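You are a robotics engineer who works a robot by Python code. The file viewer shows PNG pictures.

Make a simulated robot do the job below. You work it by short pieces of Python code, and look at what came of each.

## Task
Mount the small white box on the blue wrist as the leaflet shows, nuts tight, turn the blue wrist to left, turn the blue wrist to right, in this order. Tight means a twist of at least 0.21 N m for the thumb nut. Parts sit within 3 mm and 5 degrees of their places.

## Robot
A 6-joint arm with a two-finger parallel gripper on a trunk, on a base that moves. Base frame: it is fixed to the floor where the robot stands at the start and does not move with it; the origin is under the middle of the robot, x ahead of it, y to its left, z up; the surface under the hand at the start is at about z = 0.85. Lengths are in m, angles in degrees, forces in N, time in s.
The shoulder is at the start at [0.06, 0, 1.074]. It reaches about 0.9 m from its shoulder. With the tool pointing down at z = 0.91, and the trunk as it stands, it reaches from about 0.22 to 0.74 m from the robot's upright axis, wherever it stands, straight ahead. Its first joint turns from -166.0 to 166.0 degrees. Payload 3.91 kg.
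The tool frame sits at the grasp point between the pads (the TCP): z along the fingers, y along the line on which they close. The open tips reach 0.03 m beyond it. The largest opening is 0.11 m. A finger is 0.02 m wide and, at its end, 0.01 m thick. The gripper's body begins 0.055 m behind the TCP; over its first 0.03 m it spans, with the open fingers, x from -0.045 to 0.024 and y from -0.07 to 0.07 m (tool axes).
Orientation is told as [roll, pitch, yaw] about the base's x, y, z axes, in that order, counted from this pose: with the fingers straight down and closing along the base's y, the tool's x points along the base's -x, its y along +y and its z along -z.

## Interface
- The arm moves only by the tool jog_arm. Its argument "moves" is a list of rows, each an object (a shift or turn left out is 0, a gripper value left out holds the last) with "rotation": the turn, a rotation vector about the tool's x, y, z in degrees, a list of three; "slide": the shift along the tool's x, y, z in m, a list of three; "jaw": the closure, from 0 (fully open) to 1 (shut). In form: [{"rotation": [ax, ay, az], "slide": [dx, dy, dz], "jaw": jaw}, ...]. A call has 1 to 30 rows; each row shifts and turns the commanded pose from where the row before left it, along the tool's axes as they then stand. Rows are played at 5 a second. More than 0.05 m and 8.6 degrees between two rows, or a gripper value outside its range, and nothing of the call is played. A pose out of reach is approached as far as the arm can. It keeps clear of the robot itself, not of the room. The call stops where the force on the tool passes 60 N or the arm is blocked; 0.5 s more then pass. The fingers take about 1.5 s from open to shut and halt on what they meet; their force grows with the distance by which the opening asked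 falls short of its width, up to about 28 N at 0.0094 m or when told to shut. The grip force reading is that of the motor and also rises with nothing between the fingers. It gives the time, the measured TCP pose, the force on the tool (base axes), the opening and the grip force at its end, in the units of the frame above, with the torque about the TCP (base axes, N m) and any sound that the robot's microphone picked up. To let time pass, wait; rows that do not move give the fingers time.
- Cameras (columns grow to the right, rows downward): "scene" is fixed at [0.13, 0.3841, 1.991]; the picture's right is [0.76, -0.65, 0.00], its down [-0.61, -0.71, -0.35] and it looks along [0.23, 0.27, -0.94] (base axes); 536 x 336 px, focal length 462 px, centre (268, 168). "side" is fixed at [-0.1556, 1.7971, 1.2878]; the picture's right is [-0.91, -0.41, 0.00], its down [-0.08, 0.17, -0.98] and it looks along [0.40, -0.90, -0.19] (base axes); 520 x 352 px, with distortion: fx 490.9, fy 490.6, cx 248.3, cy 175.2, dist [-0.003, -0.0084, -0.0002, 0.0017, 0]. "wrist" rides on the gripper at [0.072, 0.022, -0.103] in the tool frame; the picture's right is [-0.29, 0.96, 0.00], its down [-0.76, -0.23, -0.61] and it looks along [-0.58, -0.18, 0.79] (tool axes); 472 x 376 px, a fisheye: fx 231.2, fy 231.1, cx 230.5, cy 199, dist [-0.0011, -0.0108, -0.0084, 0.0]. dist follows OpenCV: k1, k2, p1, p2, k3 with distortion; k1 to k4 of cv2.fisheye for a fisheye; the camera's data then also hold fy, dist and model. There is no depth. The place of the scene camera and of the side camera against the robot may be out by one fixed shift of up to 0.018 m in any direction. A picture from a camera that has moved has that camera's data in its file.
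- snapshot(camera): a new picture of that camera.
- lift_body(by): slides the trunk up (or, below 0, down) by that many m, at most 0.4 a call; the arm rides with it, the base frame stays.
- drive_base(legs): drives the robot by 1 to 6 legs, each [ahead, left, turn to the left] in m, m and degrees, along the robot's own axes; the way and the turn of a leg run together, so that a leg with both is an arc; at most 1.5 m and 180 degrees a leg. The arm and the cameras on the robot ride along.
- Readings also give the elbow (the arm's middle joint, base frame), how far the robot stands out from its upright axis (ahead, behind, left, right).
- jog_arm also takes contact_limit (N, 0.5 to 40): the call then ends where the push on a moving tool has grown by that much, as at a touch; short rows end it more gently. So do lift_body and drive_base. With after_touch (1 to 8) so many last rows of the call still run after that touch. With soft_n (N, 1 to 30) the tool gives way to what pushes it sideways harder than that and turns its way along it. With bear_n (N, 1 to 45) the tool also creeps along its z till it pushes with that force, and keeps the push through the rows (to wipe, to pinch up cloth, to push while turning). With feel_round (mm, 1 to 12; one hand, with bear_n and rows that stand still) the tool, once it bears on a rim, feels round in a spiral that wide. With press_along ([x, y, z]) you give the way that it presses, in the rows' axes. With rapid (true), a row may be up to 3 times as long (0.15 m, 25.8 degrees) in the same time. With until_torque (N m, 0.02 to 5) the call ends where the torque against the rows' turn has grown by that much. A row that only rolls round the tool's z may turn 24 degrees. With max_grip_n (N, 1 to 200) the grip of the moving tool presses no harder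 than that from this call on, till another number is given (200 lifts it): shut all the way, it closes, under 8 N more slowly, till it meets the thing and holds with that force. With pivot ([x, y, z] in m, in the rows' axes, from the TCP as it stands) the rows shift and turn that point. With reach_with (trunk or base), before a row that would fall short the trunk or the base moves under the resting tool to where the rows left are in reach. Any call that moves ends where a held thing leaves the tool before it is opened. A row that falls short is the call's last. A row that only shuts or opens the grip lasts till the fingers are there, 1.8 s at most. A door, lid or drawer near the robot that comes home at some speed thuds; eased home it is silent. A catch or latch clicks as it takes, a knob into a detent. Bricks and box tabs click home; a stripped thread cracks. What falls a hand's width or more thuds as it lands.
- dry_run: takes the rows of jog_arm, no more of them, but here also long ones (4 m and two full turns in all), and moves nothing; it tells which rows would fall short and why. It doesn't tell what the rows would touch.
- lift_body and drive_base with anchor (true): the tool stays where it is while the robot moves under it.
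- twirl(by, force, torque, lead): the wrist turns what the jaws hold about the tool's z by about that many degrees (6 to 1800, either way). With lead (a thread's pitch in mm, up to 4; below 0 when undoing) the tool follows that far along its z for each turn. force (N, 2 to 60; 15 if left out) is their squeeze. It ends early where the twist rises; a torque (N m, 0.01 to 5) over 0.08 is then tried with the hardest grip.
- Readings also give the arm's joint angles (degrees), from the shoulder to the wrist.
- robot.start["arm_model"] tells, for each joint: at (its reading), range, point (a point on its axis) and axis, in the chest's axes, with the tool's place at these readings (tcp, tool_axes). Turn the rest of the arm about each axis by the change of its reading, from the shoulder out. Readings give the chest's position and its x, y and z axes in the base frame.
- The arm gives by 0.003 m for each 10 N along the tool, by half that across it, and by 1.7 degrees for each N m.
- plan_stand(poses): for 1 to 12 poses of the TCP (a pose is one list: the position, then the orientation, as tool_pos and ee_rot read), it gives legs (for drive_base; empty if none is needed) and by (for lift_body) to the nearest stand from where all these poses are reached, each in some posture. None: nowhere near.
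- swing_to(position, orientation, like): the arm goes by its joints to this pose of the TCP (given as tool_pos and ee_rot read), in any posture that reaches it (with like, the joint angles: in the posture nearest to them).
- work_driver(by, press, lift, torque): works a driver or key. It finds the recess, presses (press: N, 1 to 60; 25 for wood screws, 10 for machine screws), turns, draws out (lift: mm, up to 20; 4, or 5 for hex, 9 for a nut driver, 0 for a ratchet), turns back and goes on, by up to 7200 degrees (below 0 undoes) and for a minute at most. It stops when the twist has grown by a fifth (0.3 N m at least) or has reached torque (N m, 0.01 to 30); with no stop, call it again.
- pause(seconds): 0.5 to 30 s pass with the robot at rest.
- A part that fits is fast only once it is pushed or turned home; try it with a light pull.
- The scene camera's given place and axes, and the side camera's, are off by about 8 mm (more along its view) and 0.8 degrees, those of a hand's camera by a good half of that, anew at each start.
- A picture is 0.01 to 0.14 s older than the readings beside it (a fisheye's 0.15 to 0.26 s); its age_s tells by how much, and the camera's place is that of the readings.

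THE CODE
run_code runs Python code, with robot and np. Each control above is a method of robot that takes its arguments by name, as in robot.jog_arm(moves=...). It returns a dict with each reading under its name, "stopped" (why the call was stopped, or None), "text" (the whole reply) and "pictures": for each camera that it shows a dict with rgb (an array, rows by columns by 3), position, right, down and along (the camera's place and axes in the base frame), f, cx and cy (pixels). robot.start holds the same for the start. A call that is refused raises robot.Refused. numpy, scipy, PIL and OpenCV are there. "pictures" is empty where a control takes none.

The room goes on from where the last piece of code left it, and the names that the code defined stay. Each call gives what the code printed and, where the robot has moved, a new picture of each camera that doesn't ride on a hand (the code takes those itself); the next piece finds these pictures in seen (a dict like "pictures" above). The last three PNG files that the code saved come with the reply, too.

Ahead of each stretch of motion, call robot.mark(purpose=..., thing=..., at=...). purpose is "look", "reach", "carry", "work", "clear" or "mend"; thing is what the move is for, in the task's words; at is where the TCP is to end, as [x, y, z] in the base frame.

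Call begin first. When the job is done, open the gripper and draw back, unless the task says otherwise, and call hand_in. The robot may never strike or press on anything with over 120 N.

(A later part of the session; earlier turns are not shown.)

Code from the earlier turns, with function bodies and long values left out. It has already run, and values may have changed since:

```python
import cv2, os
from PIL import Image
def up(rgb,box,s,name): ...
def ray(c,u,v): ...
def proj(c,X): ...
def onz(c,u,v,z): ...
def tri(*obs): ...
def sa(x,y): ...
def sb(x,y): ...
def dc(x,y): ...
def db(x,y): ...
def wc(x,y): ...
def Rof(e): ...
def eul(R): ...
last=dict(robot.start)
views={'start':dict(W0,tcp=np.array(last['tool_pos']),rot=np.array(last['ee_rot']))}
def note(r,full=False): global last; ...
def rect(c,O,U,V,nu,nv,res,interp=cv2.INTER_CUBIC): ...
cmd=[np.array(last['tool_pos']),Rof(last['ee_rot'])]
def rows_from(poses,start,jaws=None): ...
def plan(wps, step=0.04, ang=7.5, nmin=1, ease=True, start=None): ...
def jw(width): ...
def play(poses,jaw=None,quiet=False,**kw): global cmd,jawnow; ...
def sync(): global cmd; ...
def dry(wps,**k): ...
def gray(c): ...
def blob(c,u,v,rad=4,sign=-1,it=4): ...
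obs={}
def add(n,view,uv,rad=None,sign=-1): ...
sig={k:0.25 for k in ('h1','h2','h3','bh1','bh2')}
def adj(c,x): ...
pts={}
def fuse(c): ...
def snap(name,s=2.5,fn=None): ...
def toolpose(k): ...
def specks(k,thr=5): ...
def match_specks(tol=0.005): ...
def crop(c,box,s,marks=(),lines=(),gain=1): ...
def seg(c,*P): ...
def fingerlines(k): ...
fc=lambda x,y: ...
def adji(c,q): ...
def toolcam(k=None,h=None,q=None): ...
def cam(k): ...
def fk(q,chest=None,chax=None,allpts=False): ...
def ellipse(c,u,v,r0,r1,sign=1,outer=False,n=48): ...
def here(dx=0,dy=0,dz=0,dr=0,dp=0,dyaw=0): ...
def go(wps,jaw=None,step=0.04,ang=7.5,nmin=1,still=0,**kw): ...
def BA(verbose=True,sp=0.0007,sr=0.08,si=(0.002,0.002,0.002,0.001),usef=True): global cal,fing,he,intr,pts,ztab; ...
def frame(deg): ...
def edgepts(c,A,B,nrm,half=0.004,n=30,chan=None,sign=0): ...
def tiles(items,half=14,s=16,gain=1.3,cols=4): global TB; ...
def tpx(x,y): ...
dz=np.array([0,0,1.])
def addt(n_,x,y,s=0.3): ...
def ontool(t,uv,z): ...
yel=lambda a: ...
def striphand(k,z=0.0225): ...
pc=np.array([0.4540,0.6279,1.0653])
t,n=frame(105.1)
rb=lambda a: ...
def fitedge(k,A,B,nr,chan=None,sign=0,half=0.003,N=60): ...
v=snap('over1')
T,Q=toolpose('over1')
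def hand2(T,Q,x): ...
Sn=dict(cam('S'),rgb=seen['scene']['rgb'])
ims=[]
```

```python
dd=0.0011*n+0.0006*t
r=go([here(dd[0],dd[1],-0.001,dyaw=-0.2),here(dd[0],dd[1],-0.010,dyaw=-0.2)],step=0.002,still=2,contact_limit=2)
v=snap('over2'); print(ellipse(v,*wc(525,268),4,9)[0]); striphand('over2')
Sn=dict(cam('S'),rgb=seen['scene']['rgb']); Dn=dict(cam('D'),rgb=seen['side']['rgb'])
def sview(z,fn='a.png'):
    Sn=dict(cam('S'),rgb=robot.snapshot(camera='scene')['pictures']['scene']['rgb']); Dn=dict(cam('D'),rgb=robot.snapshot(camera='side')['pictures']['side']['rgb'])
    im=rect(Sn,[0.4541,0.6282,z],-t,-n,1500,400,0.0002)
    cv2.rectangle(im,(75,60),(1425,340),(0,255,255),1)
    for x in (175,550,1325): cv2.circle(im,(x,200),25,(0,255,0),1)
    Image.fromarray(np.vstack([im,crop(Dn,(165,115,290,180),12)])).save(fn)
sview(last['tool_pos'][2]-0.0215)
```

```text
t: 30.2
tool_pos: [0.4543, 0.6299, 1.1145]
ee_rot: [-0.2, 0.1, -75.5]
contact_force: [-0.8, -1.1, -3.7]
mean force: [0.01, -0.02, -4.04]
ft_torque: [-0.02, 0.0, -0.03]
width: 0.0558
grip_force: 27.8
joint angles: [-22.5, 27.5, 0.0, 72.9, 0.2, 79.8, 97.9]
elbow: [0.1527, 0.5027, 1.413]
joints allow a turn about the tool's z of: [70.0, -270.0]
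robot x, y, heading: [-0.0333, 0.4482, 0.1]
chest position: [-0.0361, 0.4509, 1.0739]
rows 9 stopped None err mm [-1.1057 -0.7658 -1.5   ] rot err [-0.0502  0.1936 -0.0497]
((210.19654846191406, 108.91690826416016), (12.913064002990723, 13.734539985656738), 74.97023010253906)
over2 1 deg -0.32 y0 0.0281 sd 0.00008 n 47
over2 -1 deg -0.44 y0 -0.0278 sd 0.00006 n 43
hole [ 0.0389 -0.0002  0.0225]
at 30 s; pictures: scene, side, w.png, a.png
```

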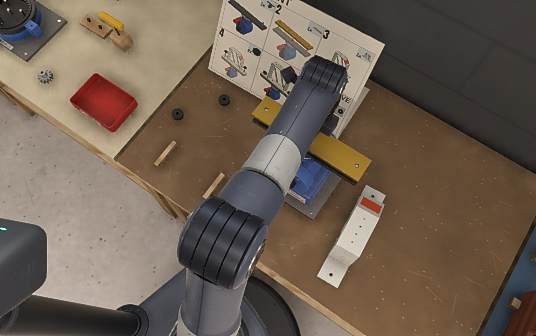

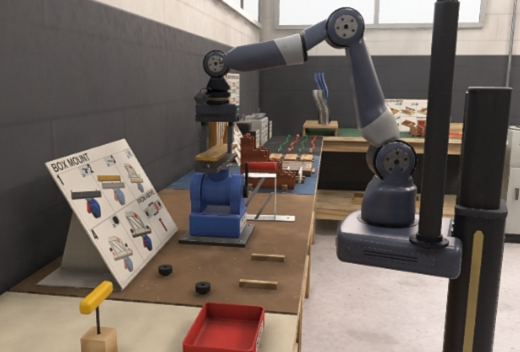

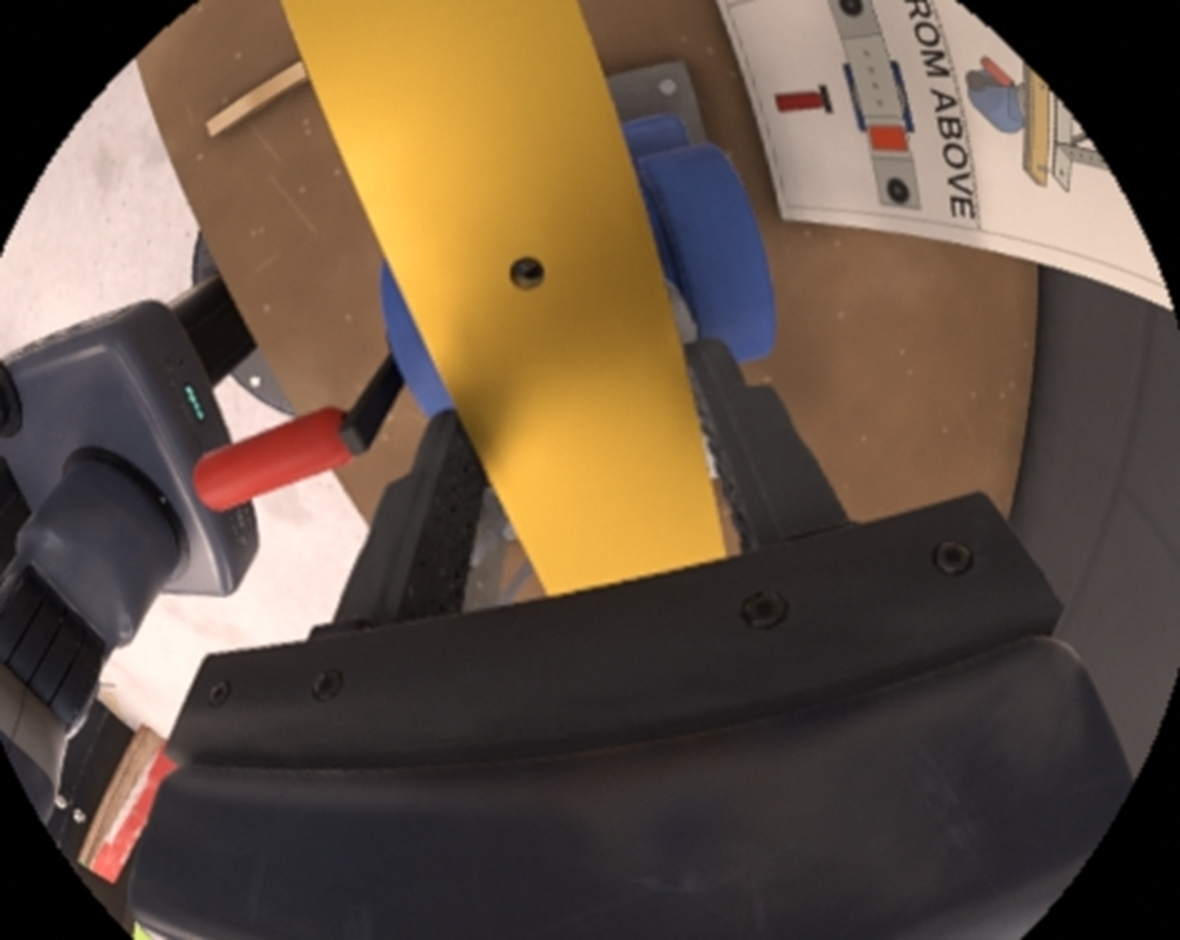

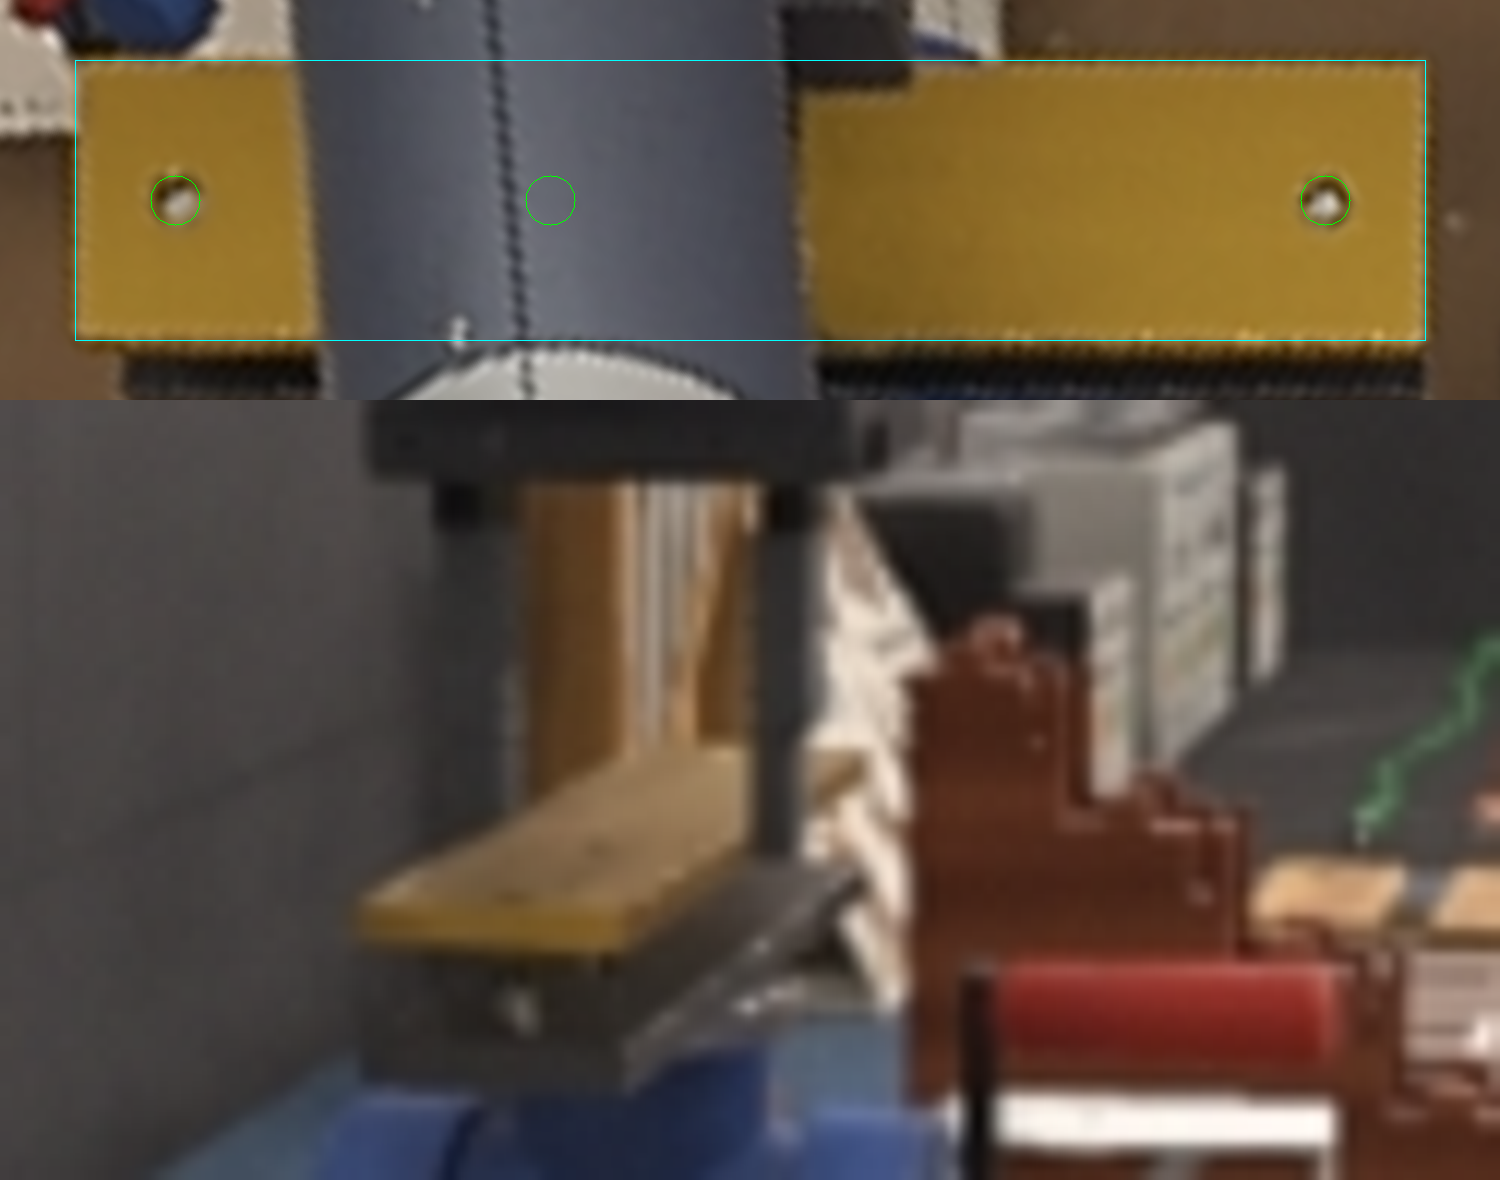

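```python
r=go([here(0,0,-0.0215)],step=0.003,contact_limit=4)
v=snap('over3'); print(ellipse(v,*wc(525,268),4,9)[0]); striphand('over3')
sview(last['tool_pos'][2]-0.0215)
```

```text
t: 33.0
tool_pos: [0.4552, 0.6298, 1.0949]
ee_rot: [-0.2, 0.0, -75.6]
contact_force: [-0.3, 0.3, -3.0]
ft_torque: [-0.05, -0.04, -0.01]
width: 0.0558
grip_force: 27.7
joint angles: [-22.5, 28.3, 0.0, 75.2, 0.1, 76.6, 98.0]
elbow: [0.1602, 0.5079, 1.4068]
joints allow a turn about the tool's z of: [70.0, -270.0]
robot x, y, heading: [-0.0333, 0.4482, 0.1]
chest position: [-0.0362, 0.4509, 1.0739]
stopped in row 9: the force on the tool changed by as much as was asked; the commanded pose now lies on the row's line, as far along as the tool got
rows 9 stopped stopped in row 9: the force on the tool changed by as much as was asked; the commanded pose now lies on the row's line, as far along as the tool got err mm [-0.2057 -0.8658  0.4   ] rot err [-0.1468  0.1687 -0.1498]
((210.90899658203125, 108.32887268066406), (12.924393653869629, 15.000911712646484), 74.36467742919922)
over3 1 deg -0.34 y0 0.0281 sd 0.00007 n 44
over3 -1 deg -0.41 y0 -0.0278 sd 0.00007 n 47
hole [0.0391 0.0003 0.0225]
at 33 s; pictures: scene, side, w.png, a.png
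```

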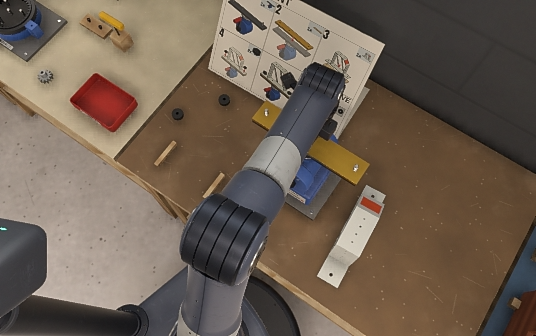

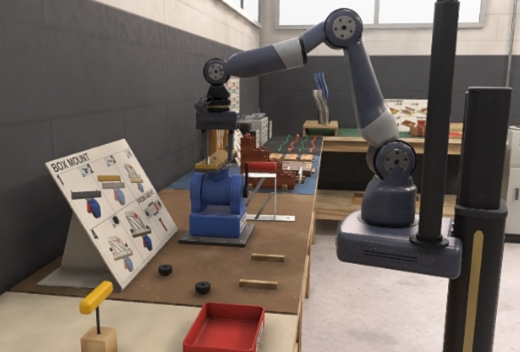

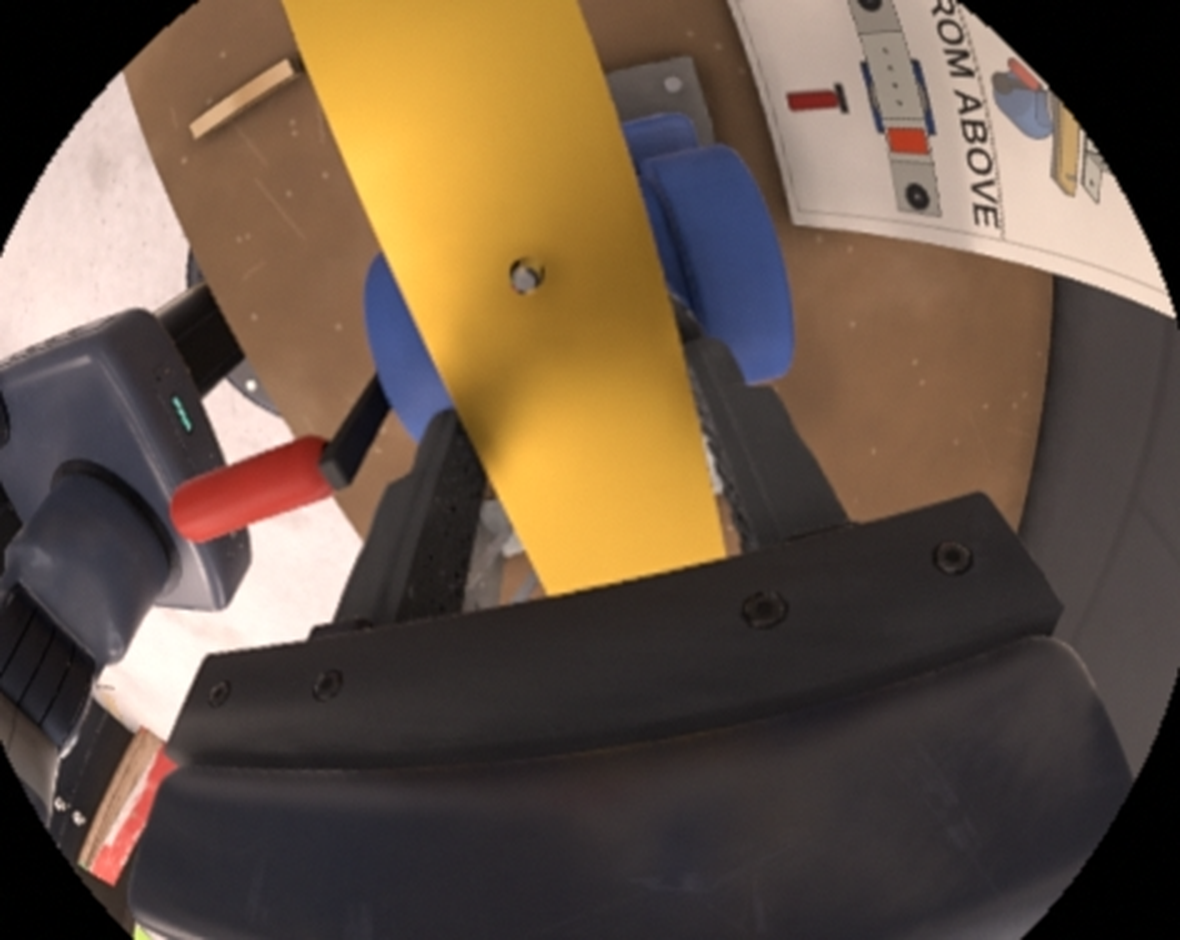

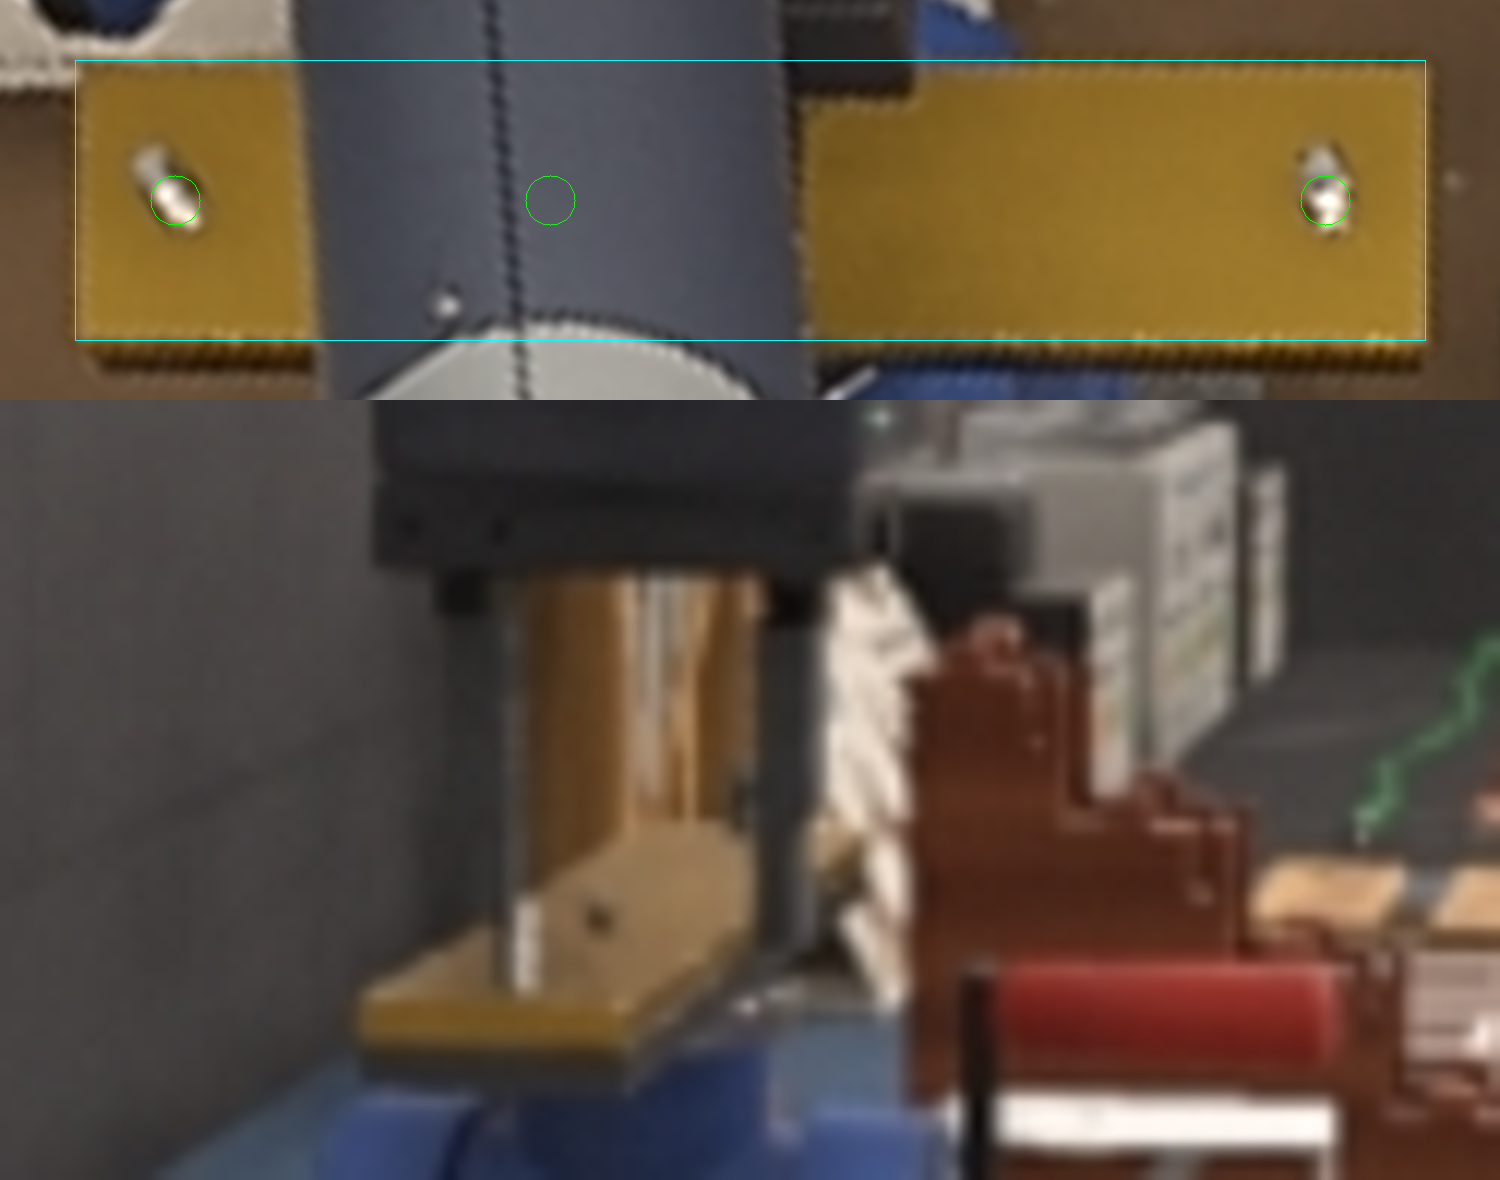

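```python
strip_place=(np.array(last['tool_pos']),np.array(last['ee_rot']))
add('pint','over3',wc(525,278)); sig[('pint','over3')]=0.5
bc=(pts['bh1']+pts['bh2'])/2; bd=pts['bh2']-pts['bh1']; bd[2]=0; print(np.linalg.norm(bd)); bd/=np.linalg.norm(bd); bn=np.cross(dz,bd); print(bc,np.degrees(np.arctan2(bd[1],bd[0])))
ims=[]
for k,s in (('D',1),('stand',1),('start',-1),('strip4',-1)):
    im=rect(cam(k),np.r_[bc[:2],0.92]+s*0.028*bn,bd,-dz,750,500,0.0004)
    for x in range(0,750,125): cv2.line(im,(x,0),(x,500),(0,255,255),1)
    for y in (75,425): cv2.line(im,(0,y),(750,y),(0,255,255),1)
    ims.append(im)
Image.fromarray(np.vstack([np.hstack(ims[:2]),np.hstack(ims[2:])])).save('a.png')
Image.fromarray(np.rot90(crop(views['carry1'],(240,0,430,120),7))).save('b.png')
```

```text
0.22933225644321664
[0.4431 0.4281 0.8533] 19.30173390538526
at 33 s; pictures: a.png, b.png
```

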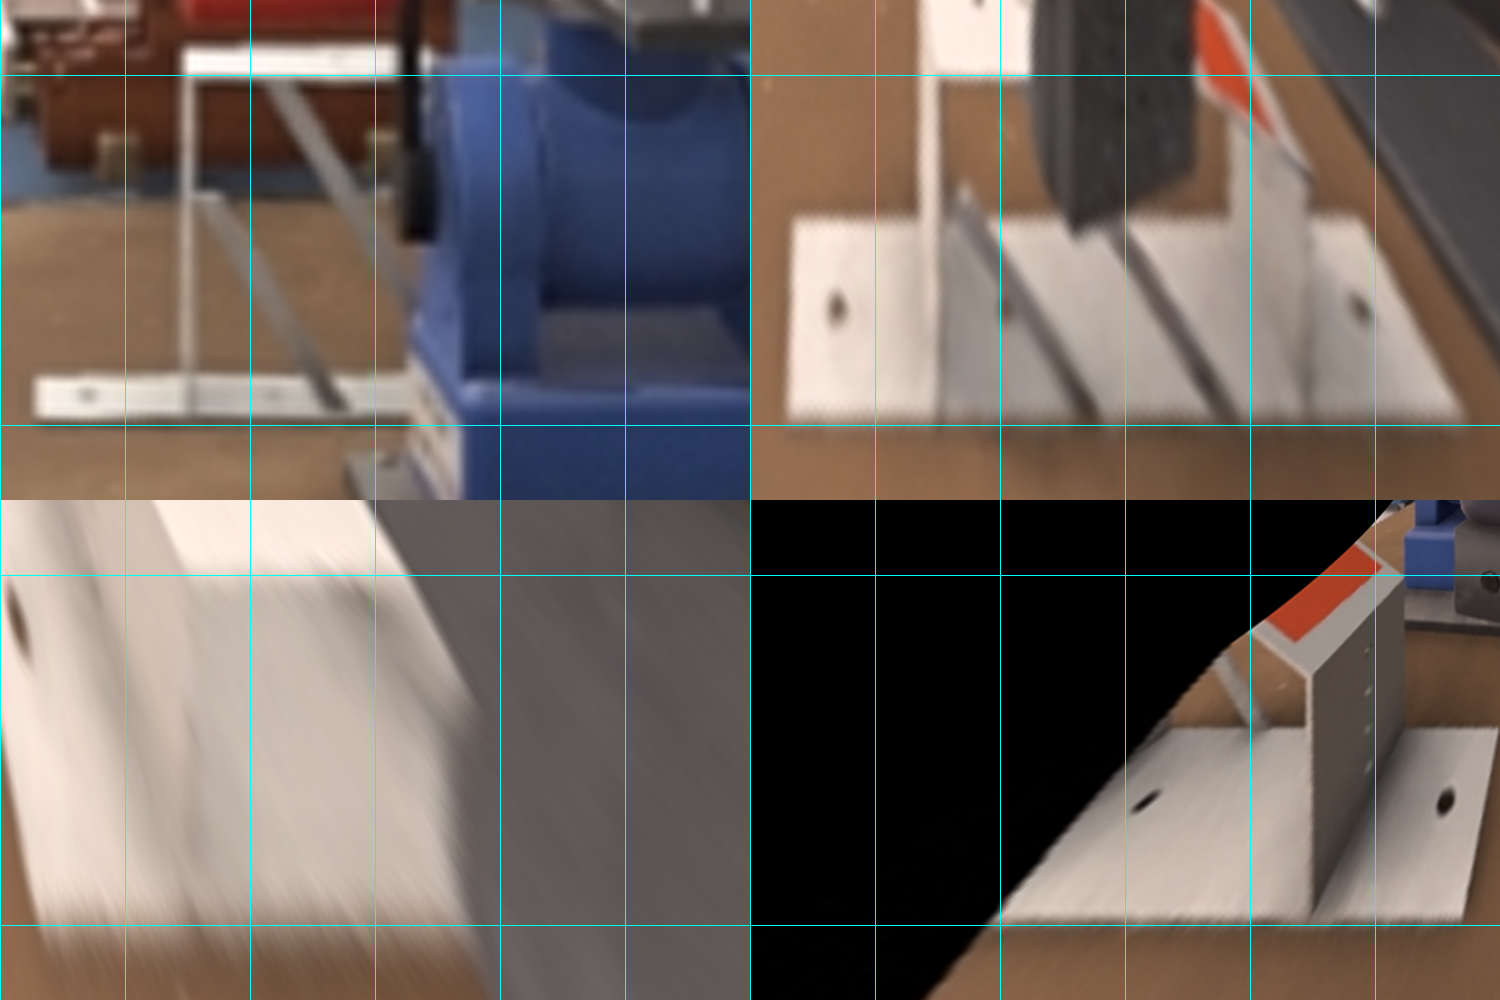

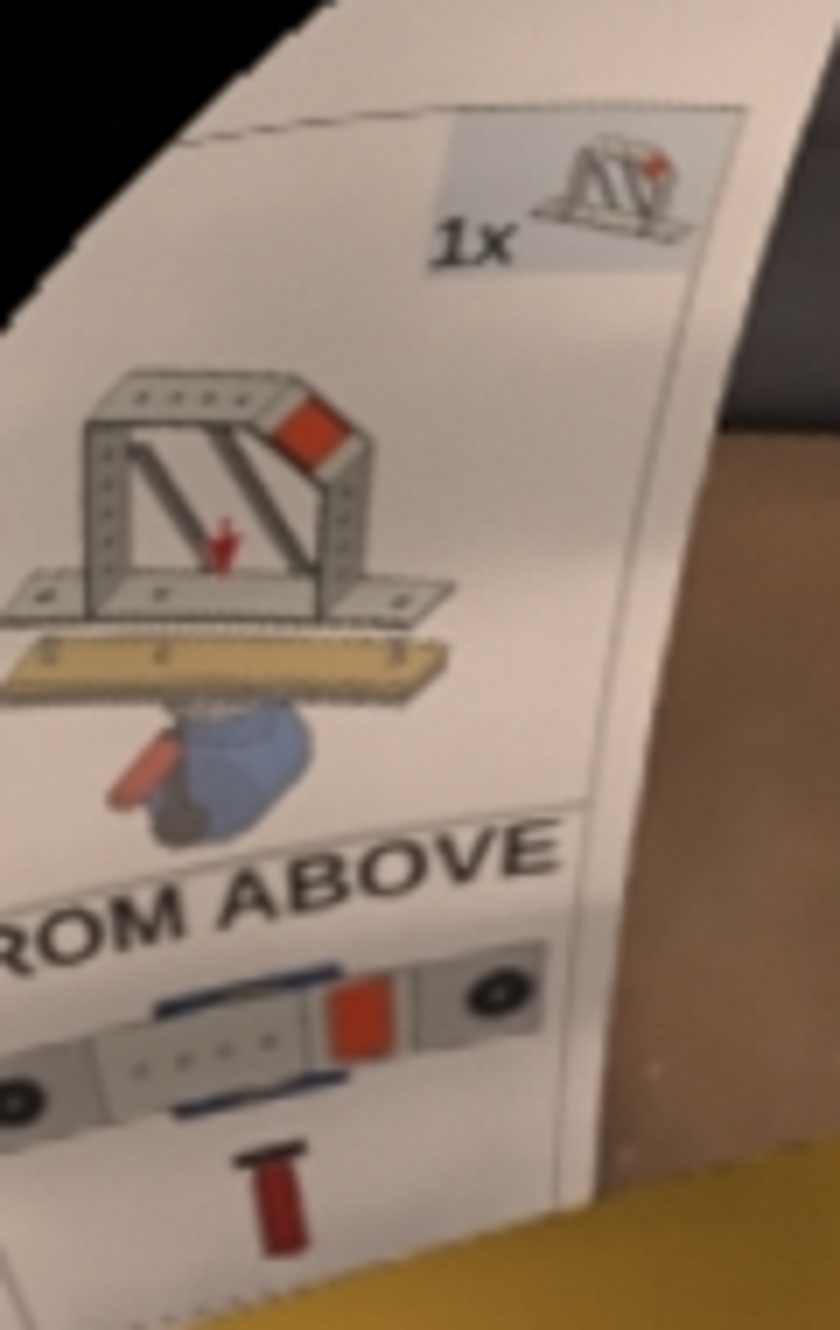

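```python
r=go([here(0,0,-0.001)],step=0.002)
robot.mark(purpose='clear',thing='yellow strip of the leaflet',at=[0.455,0.63,1.14])
r=play([tuple(cmd)],jaw=[jw(0.078)])
G=np.r_[bc[:2],0.9885]-0.004*bd; RG=Rof([0,-20,19.0]); pre=G-0.05*RG[:,2]
print(G,pre)
wps=[[0.452,0.615,1.14,0,-1,-70],[0.43,0.50,1.15,0,-12,-15],list(G-0.12*RG[:,2])+[0,-20,17],list(pre)+[0,-20,19.0]]
P_=plan(wps,step=0.035,ang=7.5); print(len(P_))
def boxpts(c,ax,half,res=0.005):
    g=[np.linspace(-h,h,max(2,int(2*h/res)+1)) for h in half]; M=np.stack(np.meshgrid(*g),-1).reshape(-1,3); return np.array(c)+M@np.array(ax)
PC=np.array([0.4543,0.6284,1.064])
OB=np.vstack([boxpts(PC,[t,n,dz],[0.135,0.028,0.008])]+[boxpts(PC+s*0.115*t+0.013*dz,[t,n,dz],[0.003,0.003,0.013]) for s in (1,-1)]+[boxpts(PC-0.115*n-0.008*dz,[t,n,dz],[0.012,0.042,0.012])])
def handclear(p,R,ob,w=0.078):
    q=(ob-p)@R
    B=[([0,w/2+0.009,-0.0125],[0.011,0.009,0.0425]),([0,-w/2-0.009,-0.0125],[0.011,0.009,0.0425]),([-0.0105,0,-0.095],[0.0345,0.07,0.04]),([0.072,0.022,-0.108],[0.025,0.025,0.025]),([0,0,-0.19],[0.045,0.045,0.055])]
    return [np.linalg.norm(np.maximum(np.abs(q-c)-h,0),axis=1).min() for c,h in B]
cl=np.array([handclear(p,R,OB) for p,R in P_+[(G,RG)]]); print(np.round(cl.min(1),3))
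print(robot.dry_run(moves=rows_from(P_+[(G,RG)],cmd))['text'])
```

```text
t: 33.3
tool_pos: [0.4554, 0.6299, 1.0947]
ee_rot: [0.1, 0.0, -75.4]
contact_force: [0.7, 0.7, 0.6]
ft_torque: [-0.25, -0.07, -0.14]
width: 0.0558
grip_force: 27.8
joint angles: [-22.5, 28.3, 0.0, 75.2, 0.0, 76.4, 98.0]
elbow: [0.1588, 0.5057, 1.4091]
joints allow a turn about the tool's z of: [70.0, -270.0]
robot x, y, heading: [-0.0333, 0.4482, 0.1]
chest position: [-0.0363, 0.4509, 1.074]
rows 1 stopped None err mm [0.2 0.1 0.8] rot err [ 0.0751 -0.2904  0.2   ]
t: 34.5
tool_pos: [0.4557, 0.6298, 1.0949]
ee_rot: [-0.2, 0.0, -75.6]
contact_force: [0.2, -0.2, -0.2]
mean force: [-0.01, 0.09, -0.47]
ft_torque: [-0.01, 0.01, 0.01]
width: 0.0776
grip_force: 0.1
joint angles: [-22.5, 28.5, 0.0, 75.1, 0.1, 76.6, 98.0]
elbow: [0.1623, 0.5052, 1.4086]
joints allow a turn about the tool's z of: [70.0, -270.0]
robot x, y, heading: [-0.0333, 0.4482, 0.1]
chest position: [-0.0363, 0.4509, 1.074]
rows 1 stopped None err mm [0.5 0.  1. ] rot err [ 0. -0. -0.]
[0.4393 0.4268 0.9885] [0.4232 0.4212 1.0355]
18
[0.012 0.031 0.04  0.043 0.044 0.045 0.046 0.046 0.046 0.043 0.044 0.047 0.048 0.053 0.061 0.055 0.053 0.047 0.019]
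every row is in reach
at 35 s; pictures: scene, side
```

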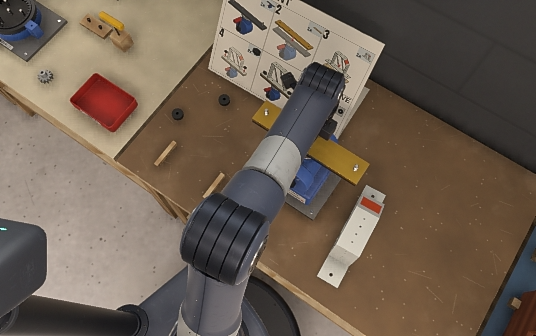

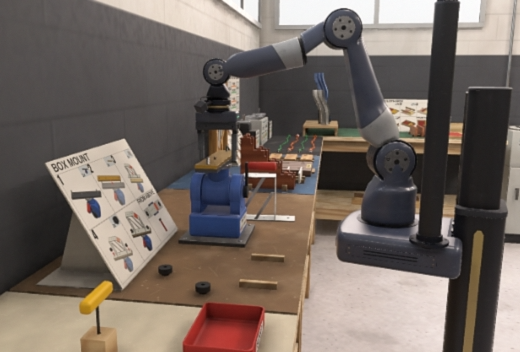

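```python
robot.mark(purpose='reach',thing='small white box',at=[float(x) for x in G])
r=play(P_+[P_[-1]]*2)
v=snap('box1')
```

```text
t: 39.4
tool_pos: [0.4249, 0.4214, 1.0349]
ee_rot: [0.1, -20.1, 18.9]
contact_force: [0.0, 0.3, 0.4]
mean force: [0.03, 0.08, 0.01]
ft_torque: [-0.02, 0.0, -0.01]
width: 0.0776
grip_force: 0.0
joint angles: [8.9, 15.8, 0.0, 106.5, 14.5, 40.7, -37.4]
elbow: [0.0943, 0.4403, 1.4342]
joints allow a turn about the tool's z of: [210.0, -130.0]
robot x, y, heading: [-0.0333, 0.4482, 0.1]
chest position: [-0.037, 0.4496, 1.0737]
rows 20 stopped None err mm [ 1.7476  0.1662 -0.5846] rot err [ 0.1213 -0.0641 -0.0657]
at 39 s; pictures: scene, side, w.png
```

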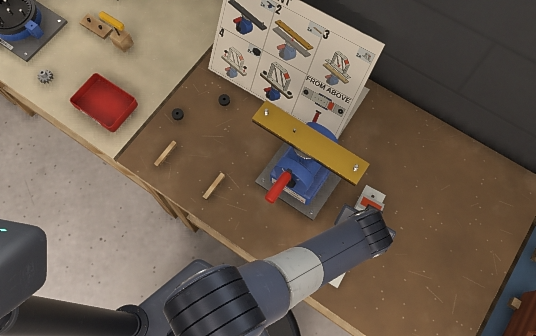

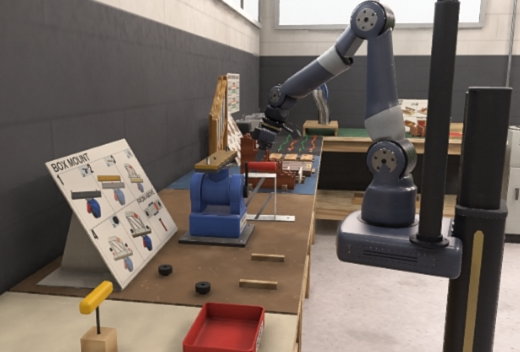

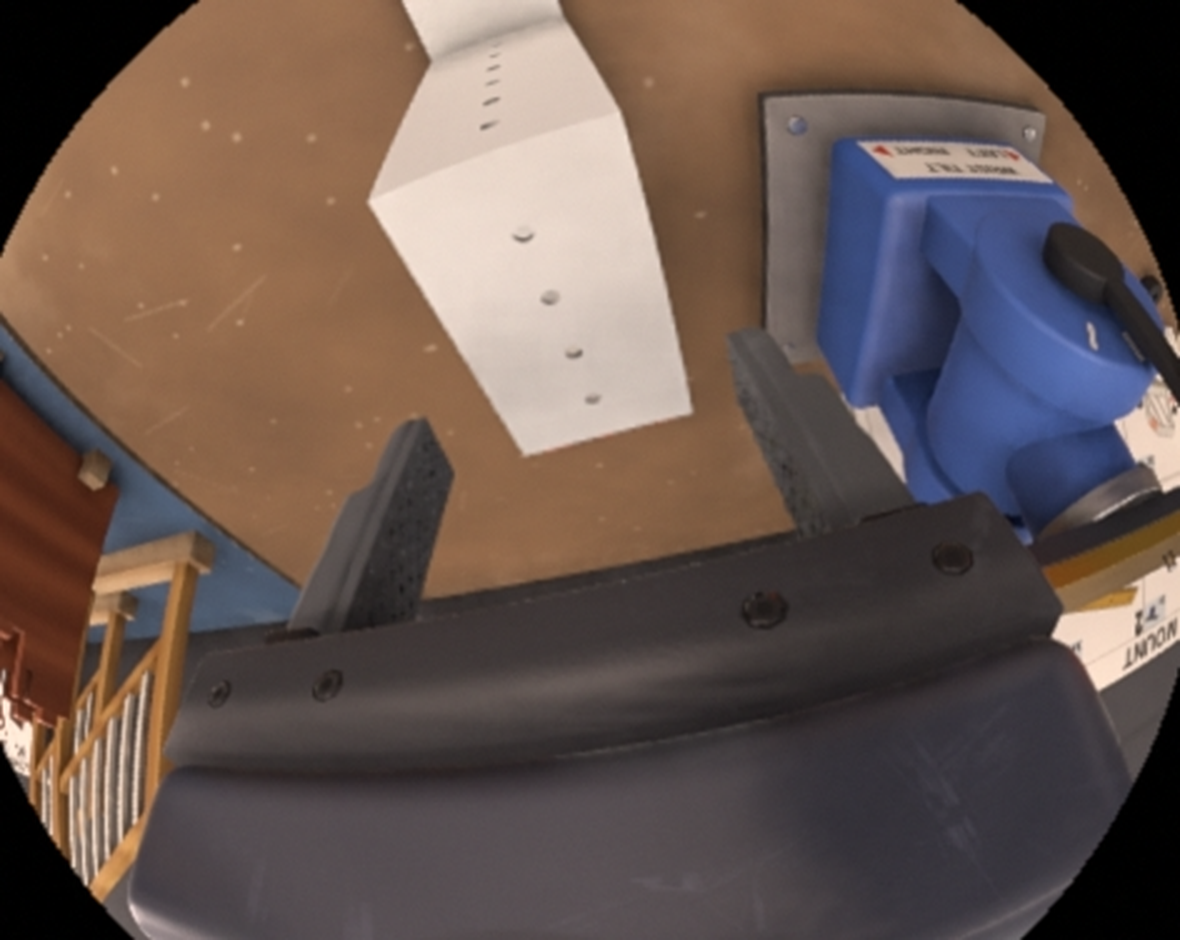

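```python
def boxlines(c,O,Rb,H=0.14,xt=0.035):
    # box frame: x toward the orange end, y across, z up from its underside
    L=[[(-0.075,-0.028,H),(xt,-0.028,H),(xt,0.028,H),(-0.075,0.028,H),(-0.075,-0.028,H)],
       [(-0.075,-0.028,H),(-0.075,-0.028,0.003),(-0.135,-0.028,0.003),(-0.135,0.028,0.003),(-0.075,0.028,0.003),(-0.075,0.028,H)],
       [(0.075,-0.028,0.003),(0.135,-0.028,0.003),(0.135,0.028,0.003),(0.075,0.028,0.003)]]
    return [seg(c,*[O+Rb@np.array(p) for p in l]) for l in L]
add('t1','box1',wc(621,113));add('t2','box1',wc(368,203))
add('t3','box1',wc(693,412));add('t4','box1',wc(526,456))
add('t3','S',sa(611,556));add('t4','S',sa(722,611));add('t4','start',wc(899,365));add('t3','start',wc(942,339));add('t4','pass1',wc(439,30));add('t3','pass1',wc(546,62))
match_specks(0.005); BA(['t1','t2','t3','t4','bh1','bh2','b1','b2','b3','b4','pint','sLt','sRt'])
bc=(pts['bh1']+pts['bh2'])/2; Rb=np.stack([bd,bn,dz],1); Ob=np.r_[bc[:2],0.85]
for k in ('t1','t2','t3','t4','bh1','bh2','b1','b2','b3','b4'): print(k,Rb.T@(pts[k]-Ob))
T,Q=toolpose('box1');print(T,eul(Q),Rb.T@(T+0.05*Q[:,2]-Ob))
Image.fromarray(crop(views['box1'],(120,0,320,200),6,lines=boxlines(cam('box1'),Ob,Rb))).save('a.png')
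```

```text
specks 75 {'start': 50, 'stand': 51, 'pass1': 43, 'strip1': 18, 'S': 112, 'strip2': 12, 'strip3': 9, 'strip4': 19, 'strip5': 11, 'strip6': 10, 'strip7': 11, 'carry1': 12, 'over1': 22, 'over2': 26, 'over3': 29, 'box1': 47}
cost 348 n 625 he mm [-0.9  1.9  5.2] deg [-0.33  0.05  0.01] sd [0.2 0.4 0.8] [0.07 0.09 0.07] ztab 0.8493 0.0008 intr [ 0.001   0.002  -0.     -0.0005] fing [-0.0003  0.0008 -0.0002]
D 11 rms 0.30 [-14.1   3.3 -10. ] [0.13 0.19 0.32]
S 74 rms 0.23 [-5.7 -2.5  2.4] [-0.48  0.21  0.52]
box1 39 rms 0.11 [-0.3 -0.6  0.1] [ 0.02 -0.06 -0.04]
carry1 16 rms 0.13 [ 0.3  0.2 -0.3] [ 0.01  0.03 -0.03]
over1 20 rms 0.22 [0.1 0.1 0.8] [-0.02 -0.06 -0.04]
over2 22 rms 0.10 [0.1 0.1 0.9] [-0.   -0.02 -0.01]
over3 25 rms 0.24 [-0.5 -1.2  0.7] [ 0.01 -0.02  0.07]
pass1 44 rms 0.17 [-0.2  0.3 -1.5] [-0.02  0.01 -0.04]
stand 43 rms 0.30 [-0.1  1.8 -0.2] [0.04 0.01 0.08]
start 47 rms 0.70 [ 1.   0.2 -0.4] [ 0.01 -0.05 -0.05]
strip1 18 rms 0.07 [-0.6 -1.   5. ] [-0.05 -0.09  0.06]
strip2 10 rms 0.08 [-0.4 -0.8  4.4] [-0.04  0.04 -0.01]
strip3 7 rms 0.04 [ 0.2 -0.2 -0.2] [-0.02 -0.01  0.01]
strip4 17 rms 0.06 [-0.1 -0.5  0.8] [-0.02 -0.14  0.04]
strip5 7 rms 0.09 [-0.4 -0.3  0.1] [-0.01 -0.    0.04]
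strip6 5 rms 0.07 [ 0.5 -0.4  0.1] [ 0.   -0.03 -0.01]
strip7 6 rms 0.06 [-0.6  0.1 -0.4] [-0.01  0.03  0.02]
bh1 [0.3352 0.3906 0.8537] [0.6 0.5 1.2] max res 0.1
bh2 [0.5515 0.4662 0.8528] [0.4 0.3 0.9] max res 0.3
sRt [0.4848 0.5189 1.0859] [0.5 0.4 1.4] max res 1.4
sLt [0.4247 0.739  1.0898] [0.5 0.5 1. ] max res 0.4
pint [0.4439 0.6669 1.0788] [0.4 0.4 1. ] max res 1.0
b3 [0.58   0.4457 0.8532] [0.6 0.6 1.6] max res 0.6
b4 [0.5612 0.499  0.8538] [0.6 0.6 1.3] max res 0.6
b1 [0.3068 0.41   0.8531] [0.8 0.9 1.5] max res 0.5
b2 [0.3251 0.3576 0.8537] [1.  1.  2.6] max res 0.2
t1 [0.3628 0.4305 0.9905] [0.6 0.5 1.4] max res 0.9
t2 [0.3816 0.3781 0.9903] [0.8 0.5 1.4] max res 0.5
t3 [0.4578 0.4637 0.9891] [0.7 0.5 1.1] max res 1.1
t4 [0.4765 0.4112 0.9892] [0.8 0.5 1.2] max res 6.4
t1 [-0.0754  0.0286  0.1405]
t2 [-0.0749 -0.0271  0.1403]
t3 [0.0253 0.0286 0.1391]
t4 [ 0.0256 -0.0272  0.1392]
bh1 [-0.1146  0.0001  0.0037]
bh2 [ 0.1146 -0.0001  0.0028]
b1 [-0.135   0.0278  0.0031]
b2 [-0.135  -0.0278  0.0037]
b3 [ 0.1347 -0.0289  0.0032]
b4 [0.1345 0.0277 0.0038]
[0.4239 0.4213 1.0349] [  0.1133 -20.1618  18.9112] [-0.0034 -0.0003  0.138 ]
at 39 s; pictures: a.png
```

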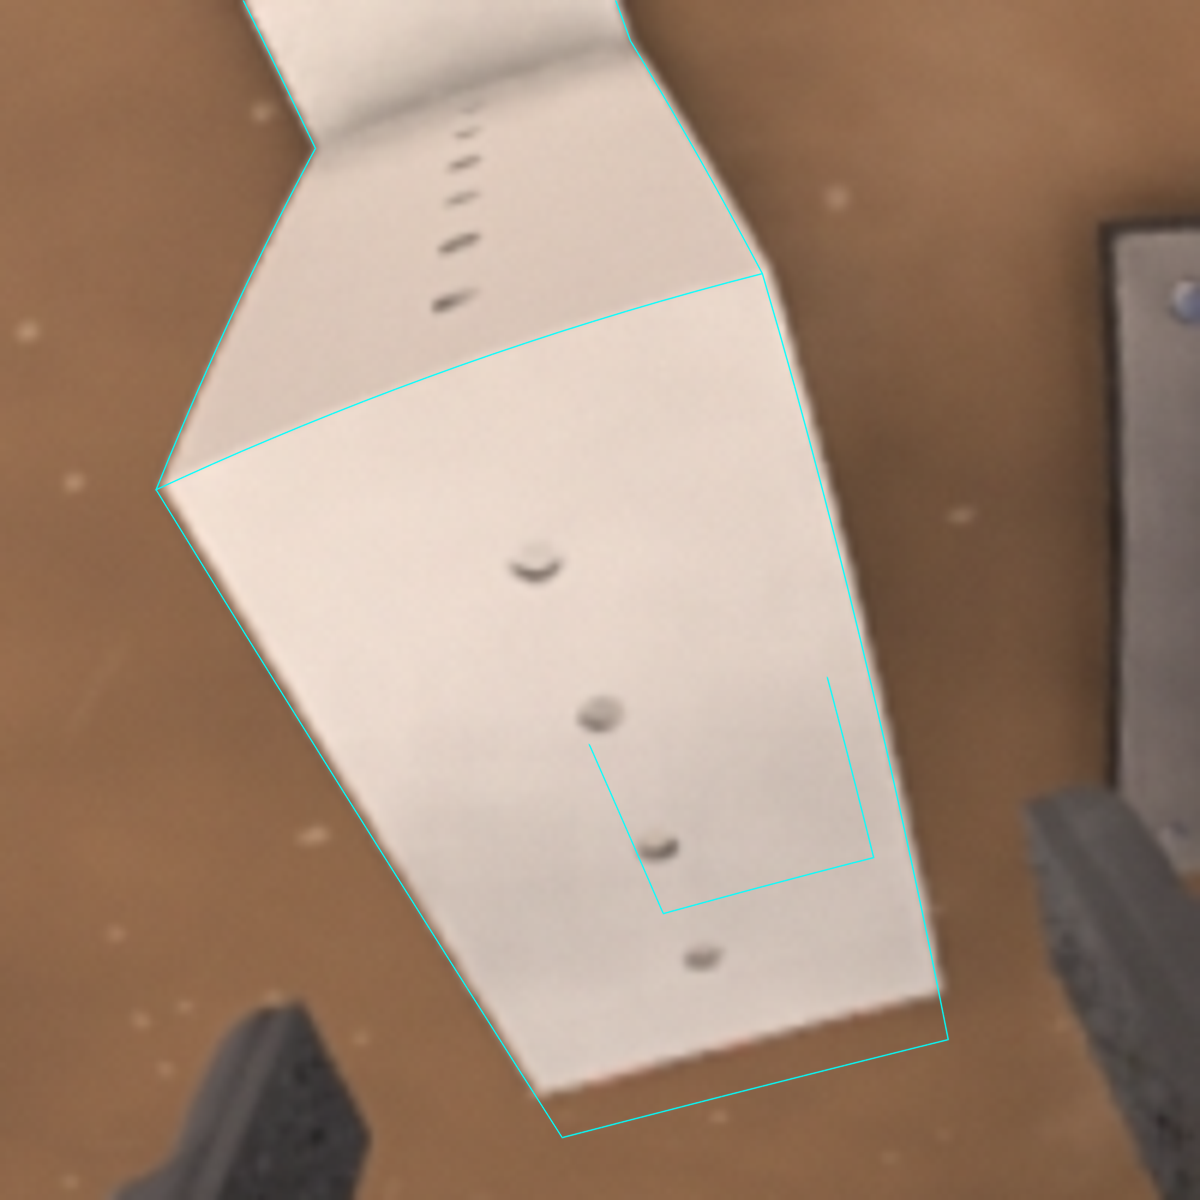

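```python
del obs['t4']['start']
G2=G+0.001*bn-0.001*bd
r=go([list(G2)+[0,-20,19.35]],step=0.015,jaw=jw(0.07),still=1)
if not r['stopped'] and np.linalg.norm(r['contact_force'])<3:
    v=snap('box2',fn='a.png')
    r=play([tuple(cmd)]*2,jaw=[1.0]*2,max_grip_n=20)
    v=snap('box3',fn='b.png')
    if 0.05<r['width']<0.06:
        robot.mark(purpose='carry',thing='small white box',at=[0.453,0.633,1.211])
        dd=-0.002*bn
        r=go([here(dd[0],dd[1],0.02)],step=0.007,still=2)
        v=snap('box4')
```

```text
t: 40.7
tool_pos: [0.4403, 0.4286, 0.9866]
ee_rot: [0.3, -20.0, 19.6]
contact_force: [0.3, 1.3, -0.6]
ft_torque: [0.0, -0.01, 0.02]
width: 0.0696
grip_force: 0.0
joint angles: [7.5, 23.2, 0.0, 107.1, 16.9, 33.0, -39.8]
elbow: [0.1386, 0.4352, 1.4215]
joints allow a turn about the tool's z of: [210.0, -130.0]
robot x, y, heading: [-0.0333, 0.4482, 0.1]
chest position: [-0.0367, 0.4496, 1.0737]
rows 6 stopped None err mm [ 2.2526  1.1854 -1.9   ] rot err [0.2658 0.094  0.3526]
t: 42.3
tool_pos: [0.4405, 0.4287, 0.9868]
ee_rot: [0.2, -20.3, 19.4]
contact_force: [0.9, -0.3, 1.6]
mean force: [0.82, 0.35, 0.88]
ft_torque: [0.12, 0.06, -0.03]
width: 0.0558
grip_force: 16.6
joint angles: [7.6, 23.1, 0.0, 107.3, 17.4, 32.6, -40.3]
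elbow: [0.1386, 0.4352, 1.4215]
joints allow a turn about the tool's z of: [210.0, -130.0]
robot x, y, heading: [-0.0332, 0.4482, 0.1]
chest position: [-0.0367, 0.4497, 1.0737]
rows 2 stopped None err mm [ 2.4526  1.2854 -1.7   ] rot err [ 0.2767 -0.2207  0.1189]
t: 43.8
tool_pos: [0.4413, 0.4265, 1.0065]
ee_rot: [-0.1, -20.4, 19.5]
contact_force: [-0.2, 0.2, -5.0]
mean force: [-0.28, 0.24, -4.82]
ft_torque: [-0.01, 0.02, -0.03]
width: 0.0558
grip_force: 16.5
joint angles: [7.8, 20.6, 0.0, 106.2, 15.7, 35.8, -38.6]
elbow: [0.1257, 0.4365, 1.4254]
joints allow a turn about the tool's z of: [210.0, -130.0]
robot x, y, heading: [-0.0333, 0.4482, 0.1]
chest position: [-0.0367, 0.4496, 1.0736]
rows 7 stopped None err mm [ 2.5915  0.973  -2.    ] rot err [ 0.0445 -0.4084  0.1155]
at 44 s; pictures: scene, side, a.png, b.png, w.png
```

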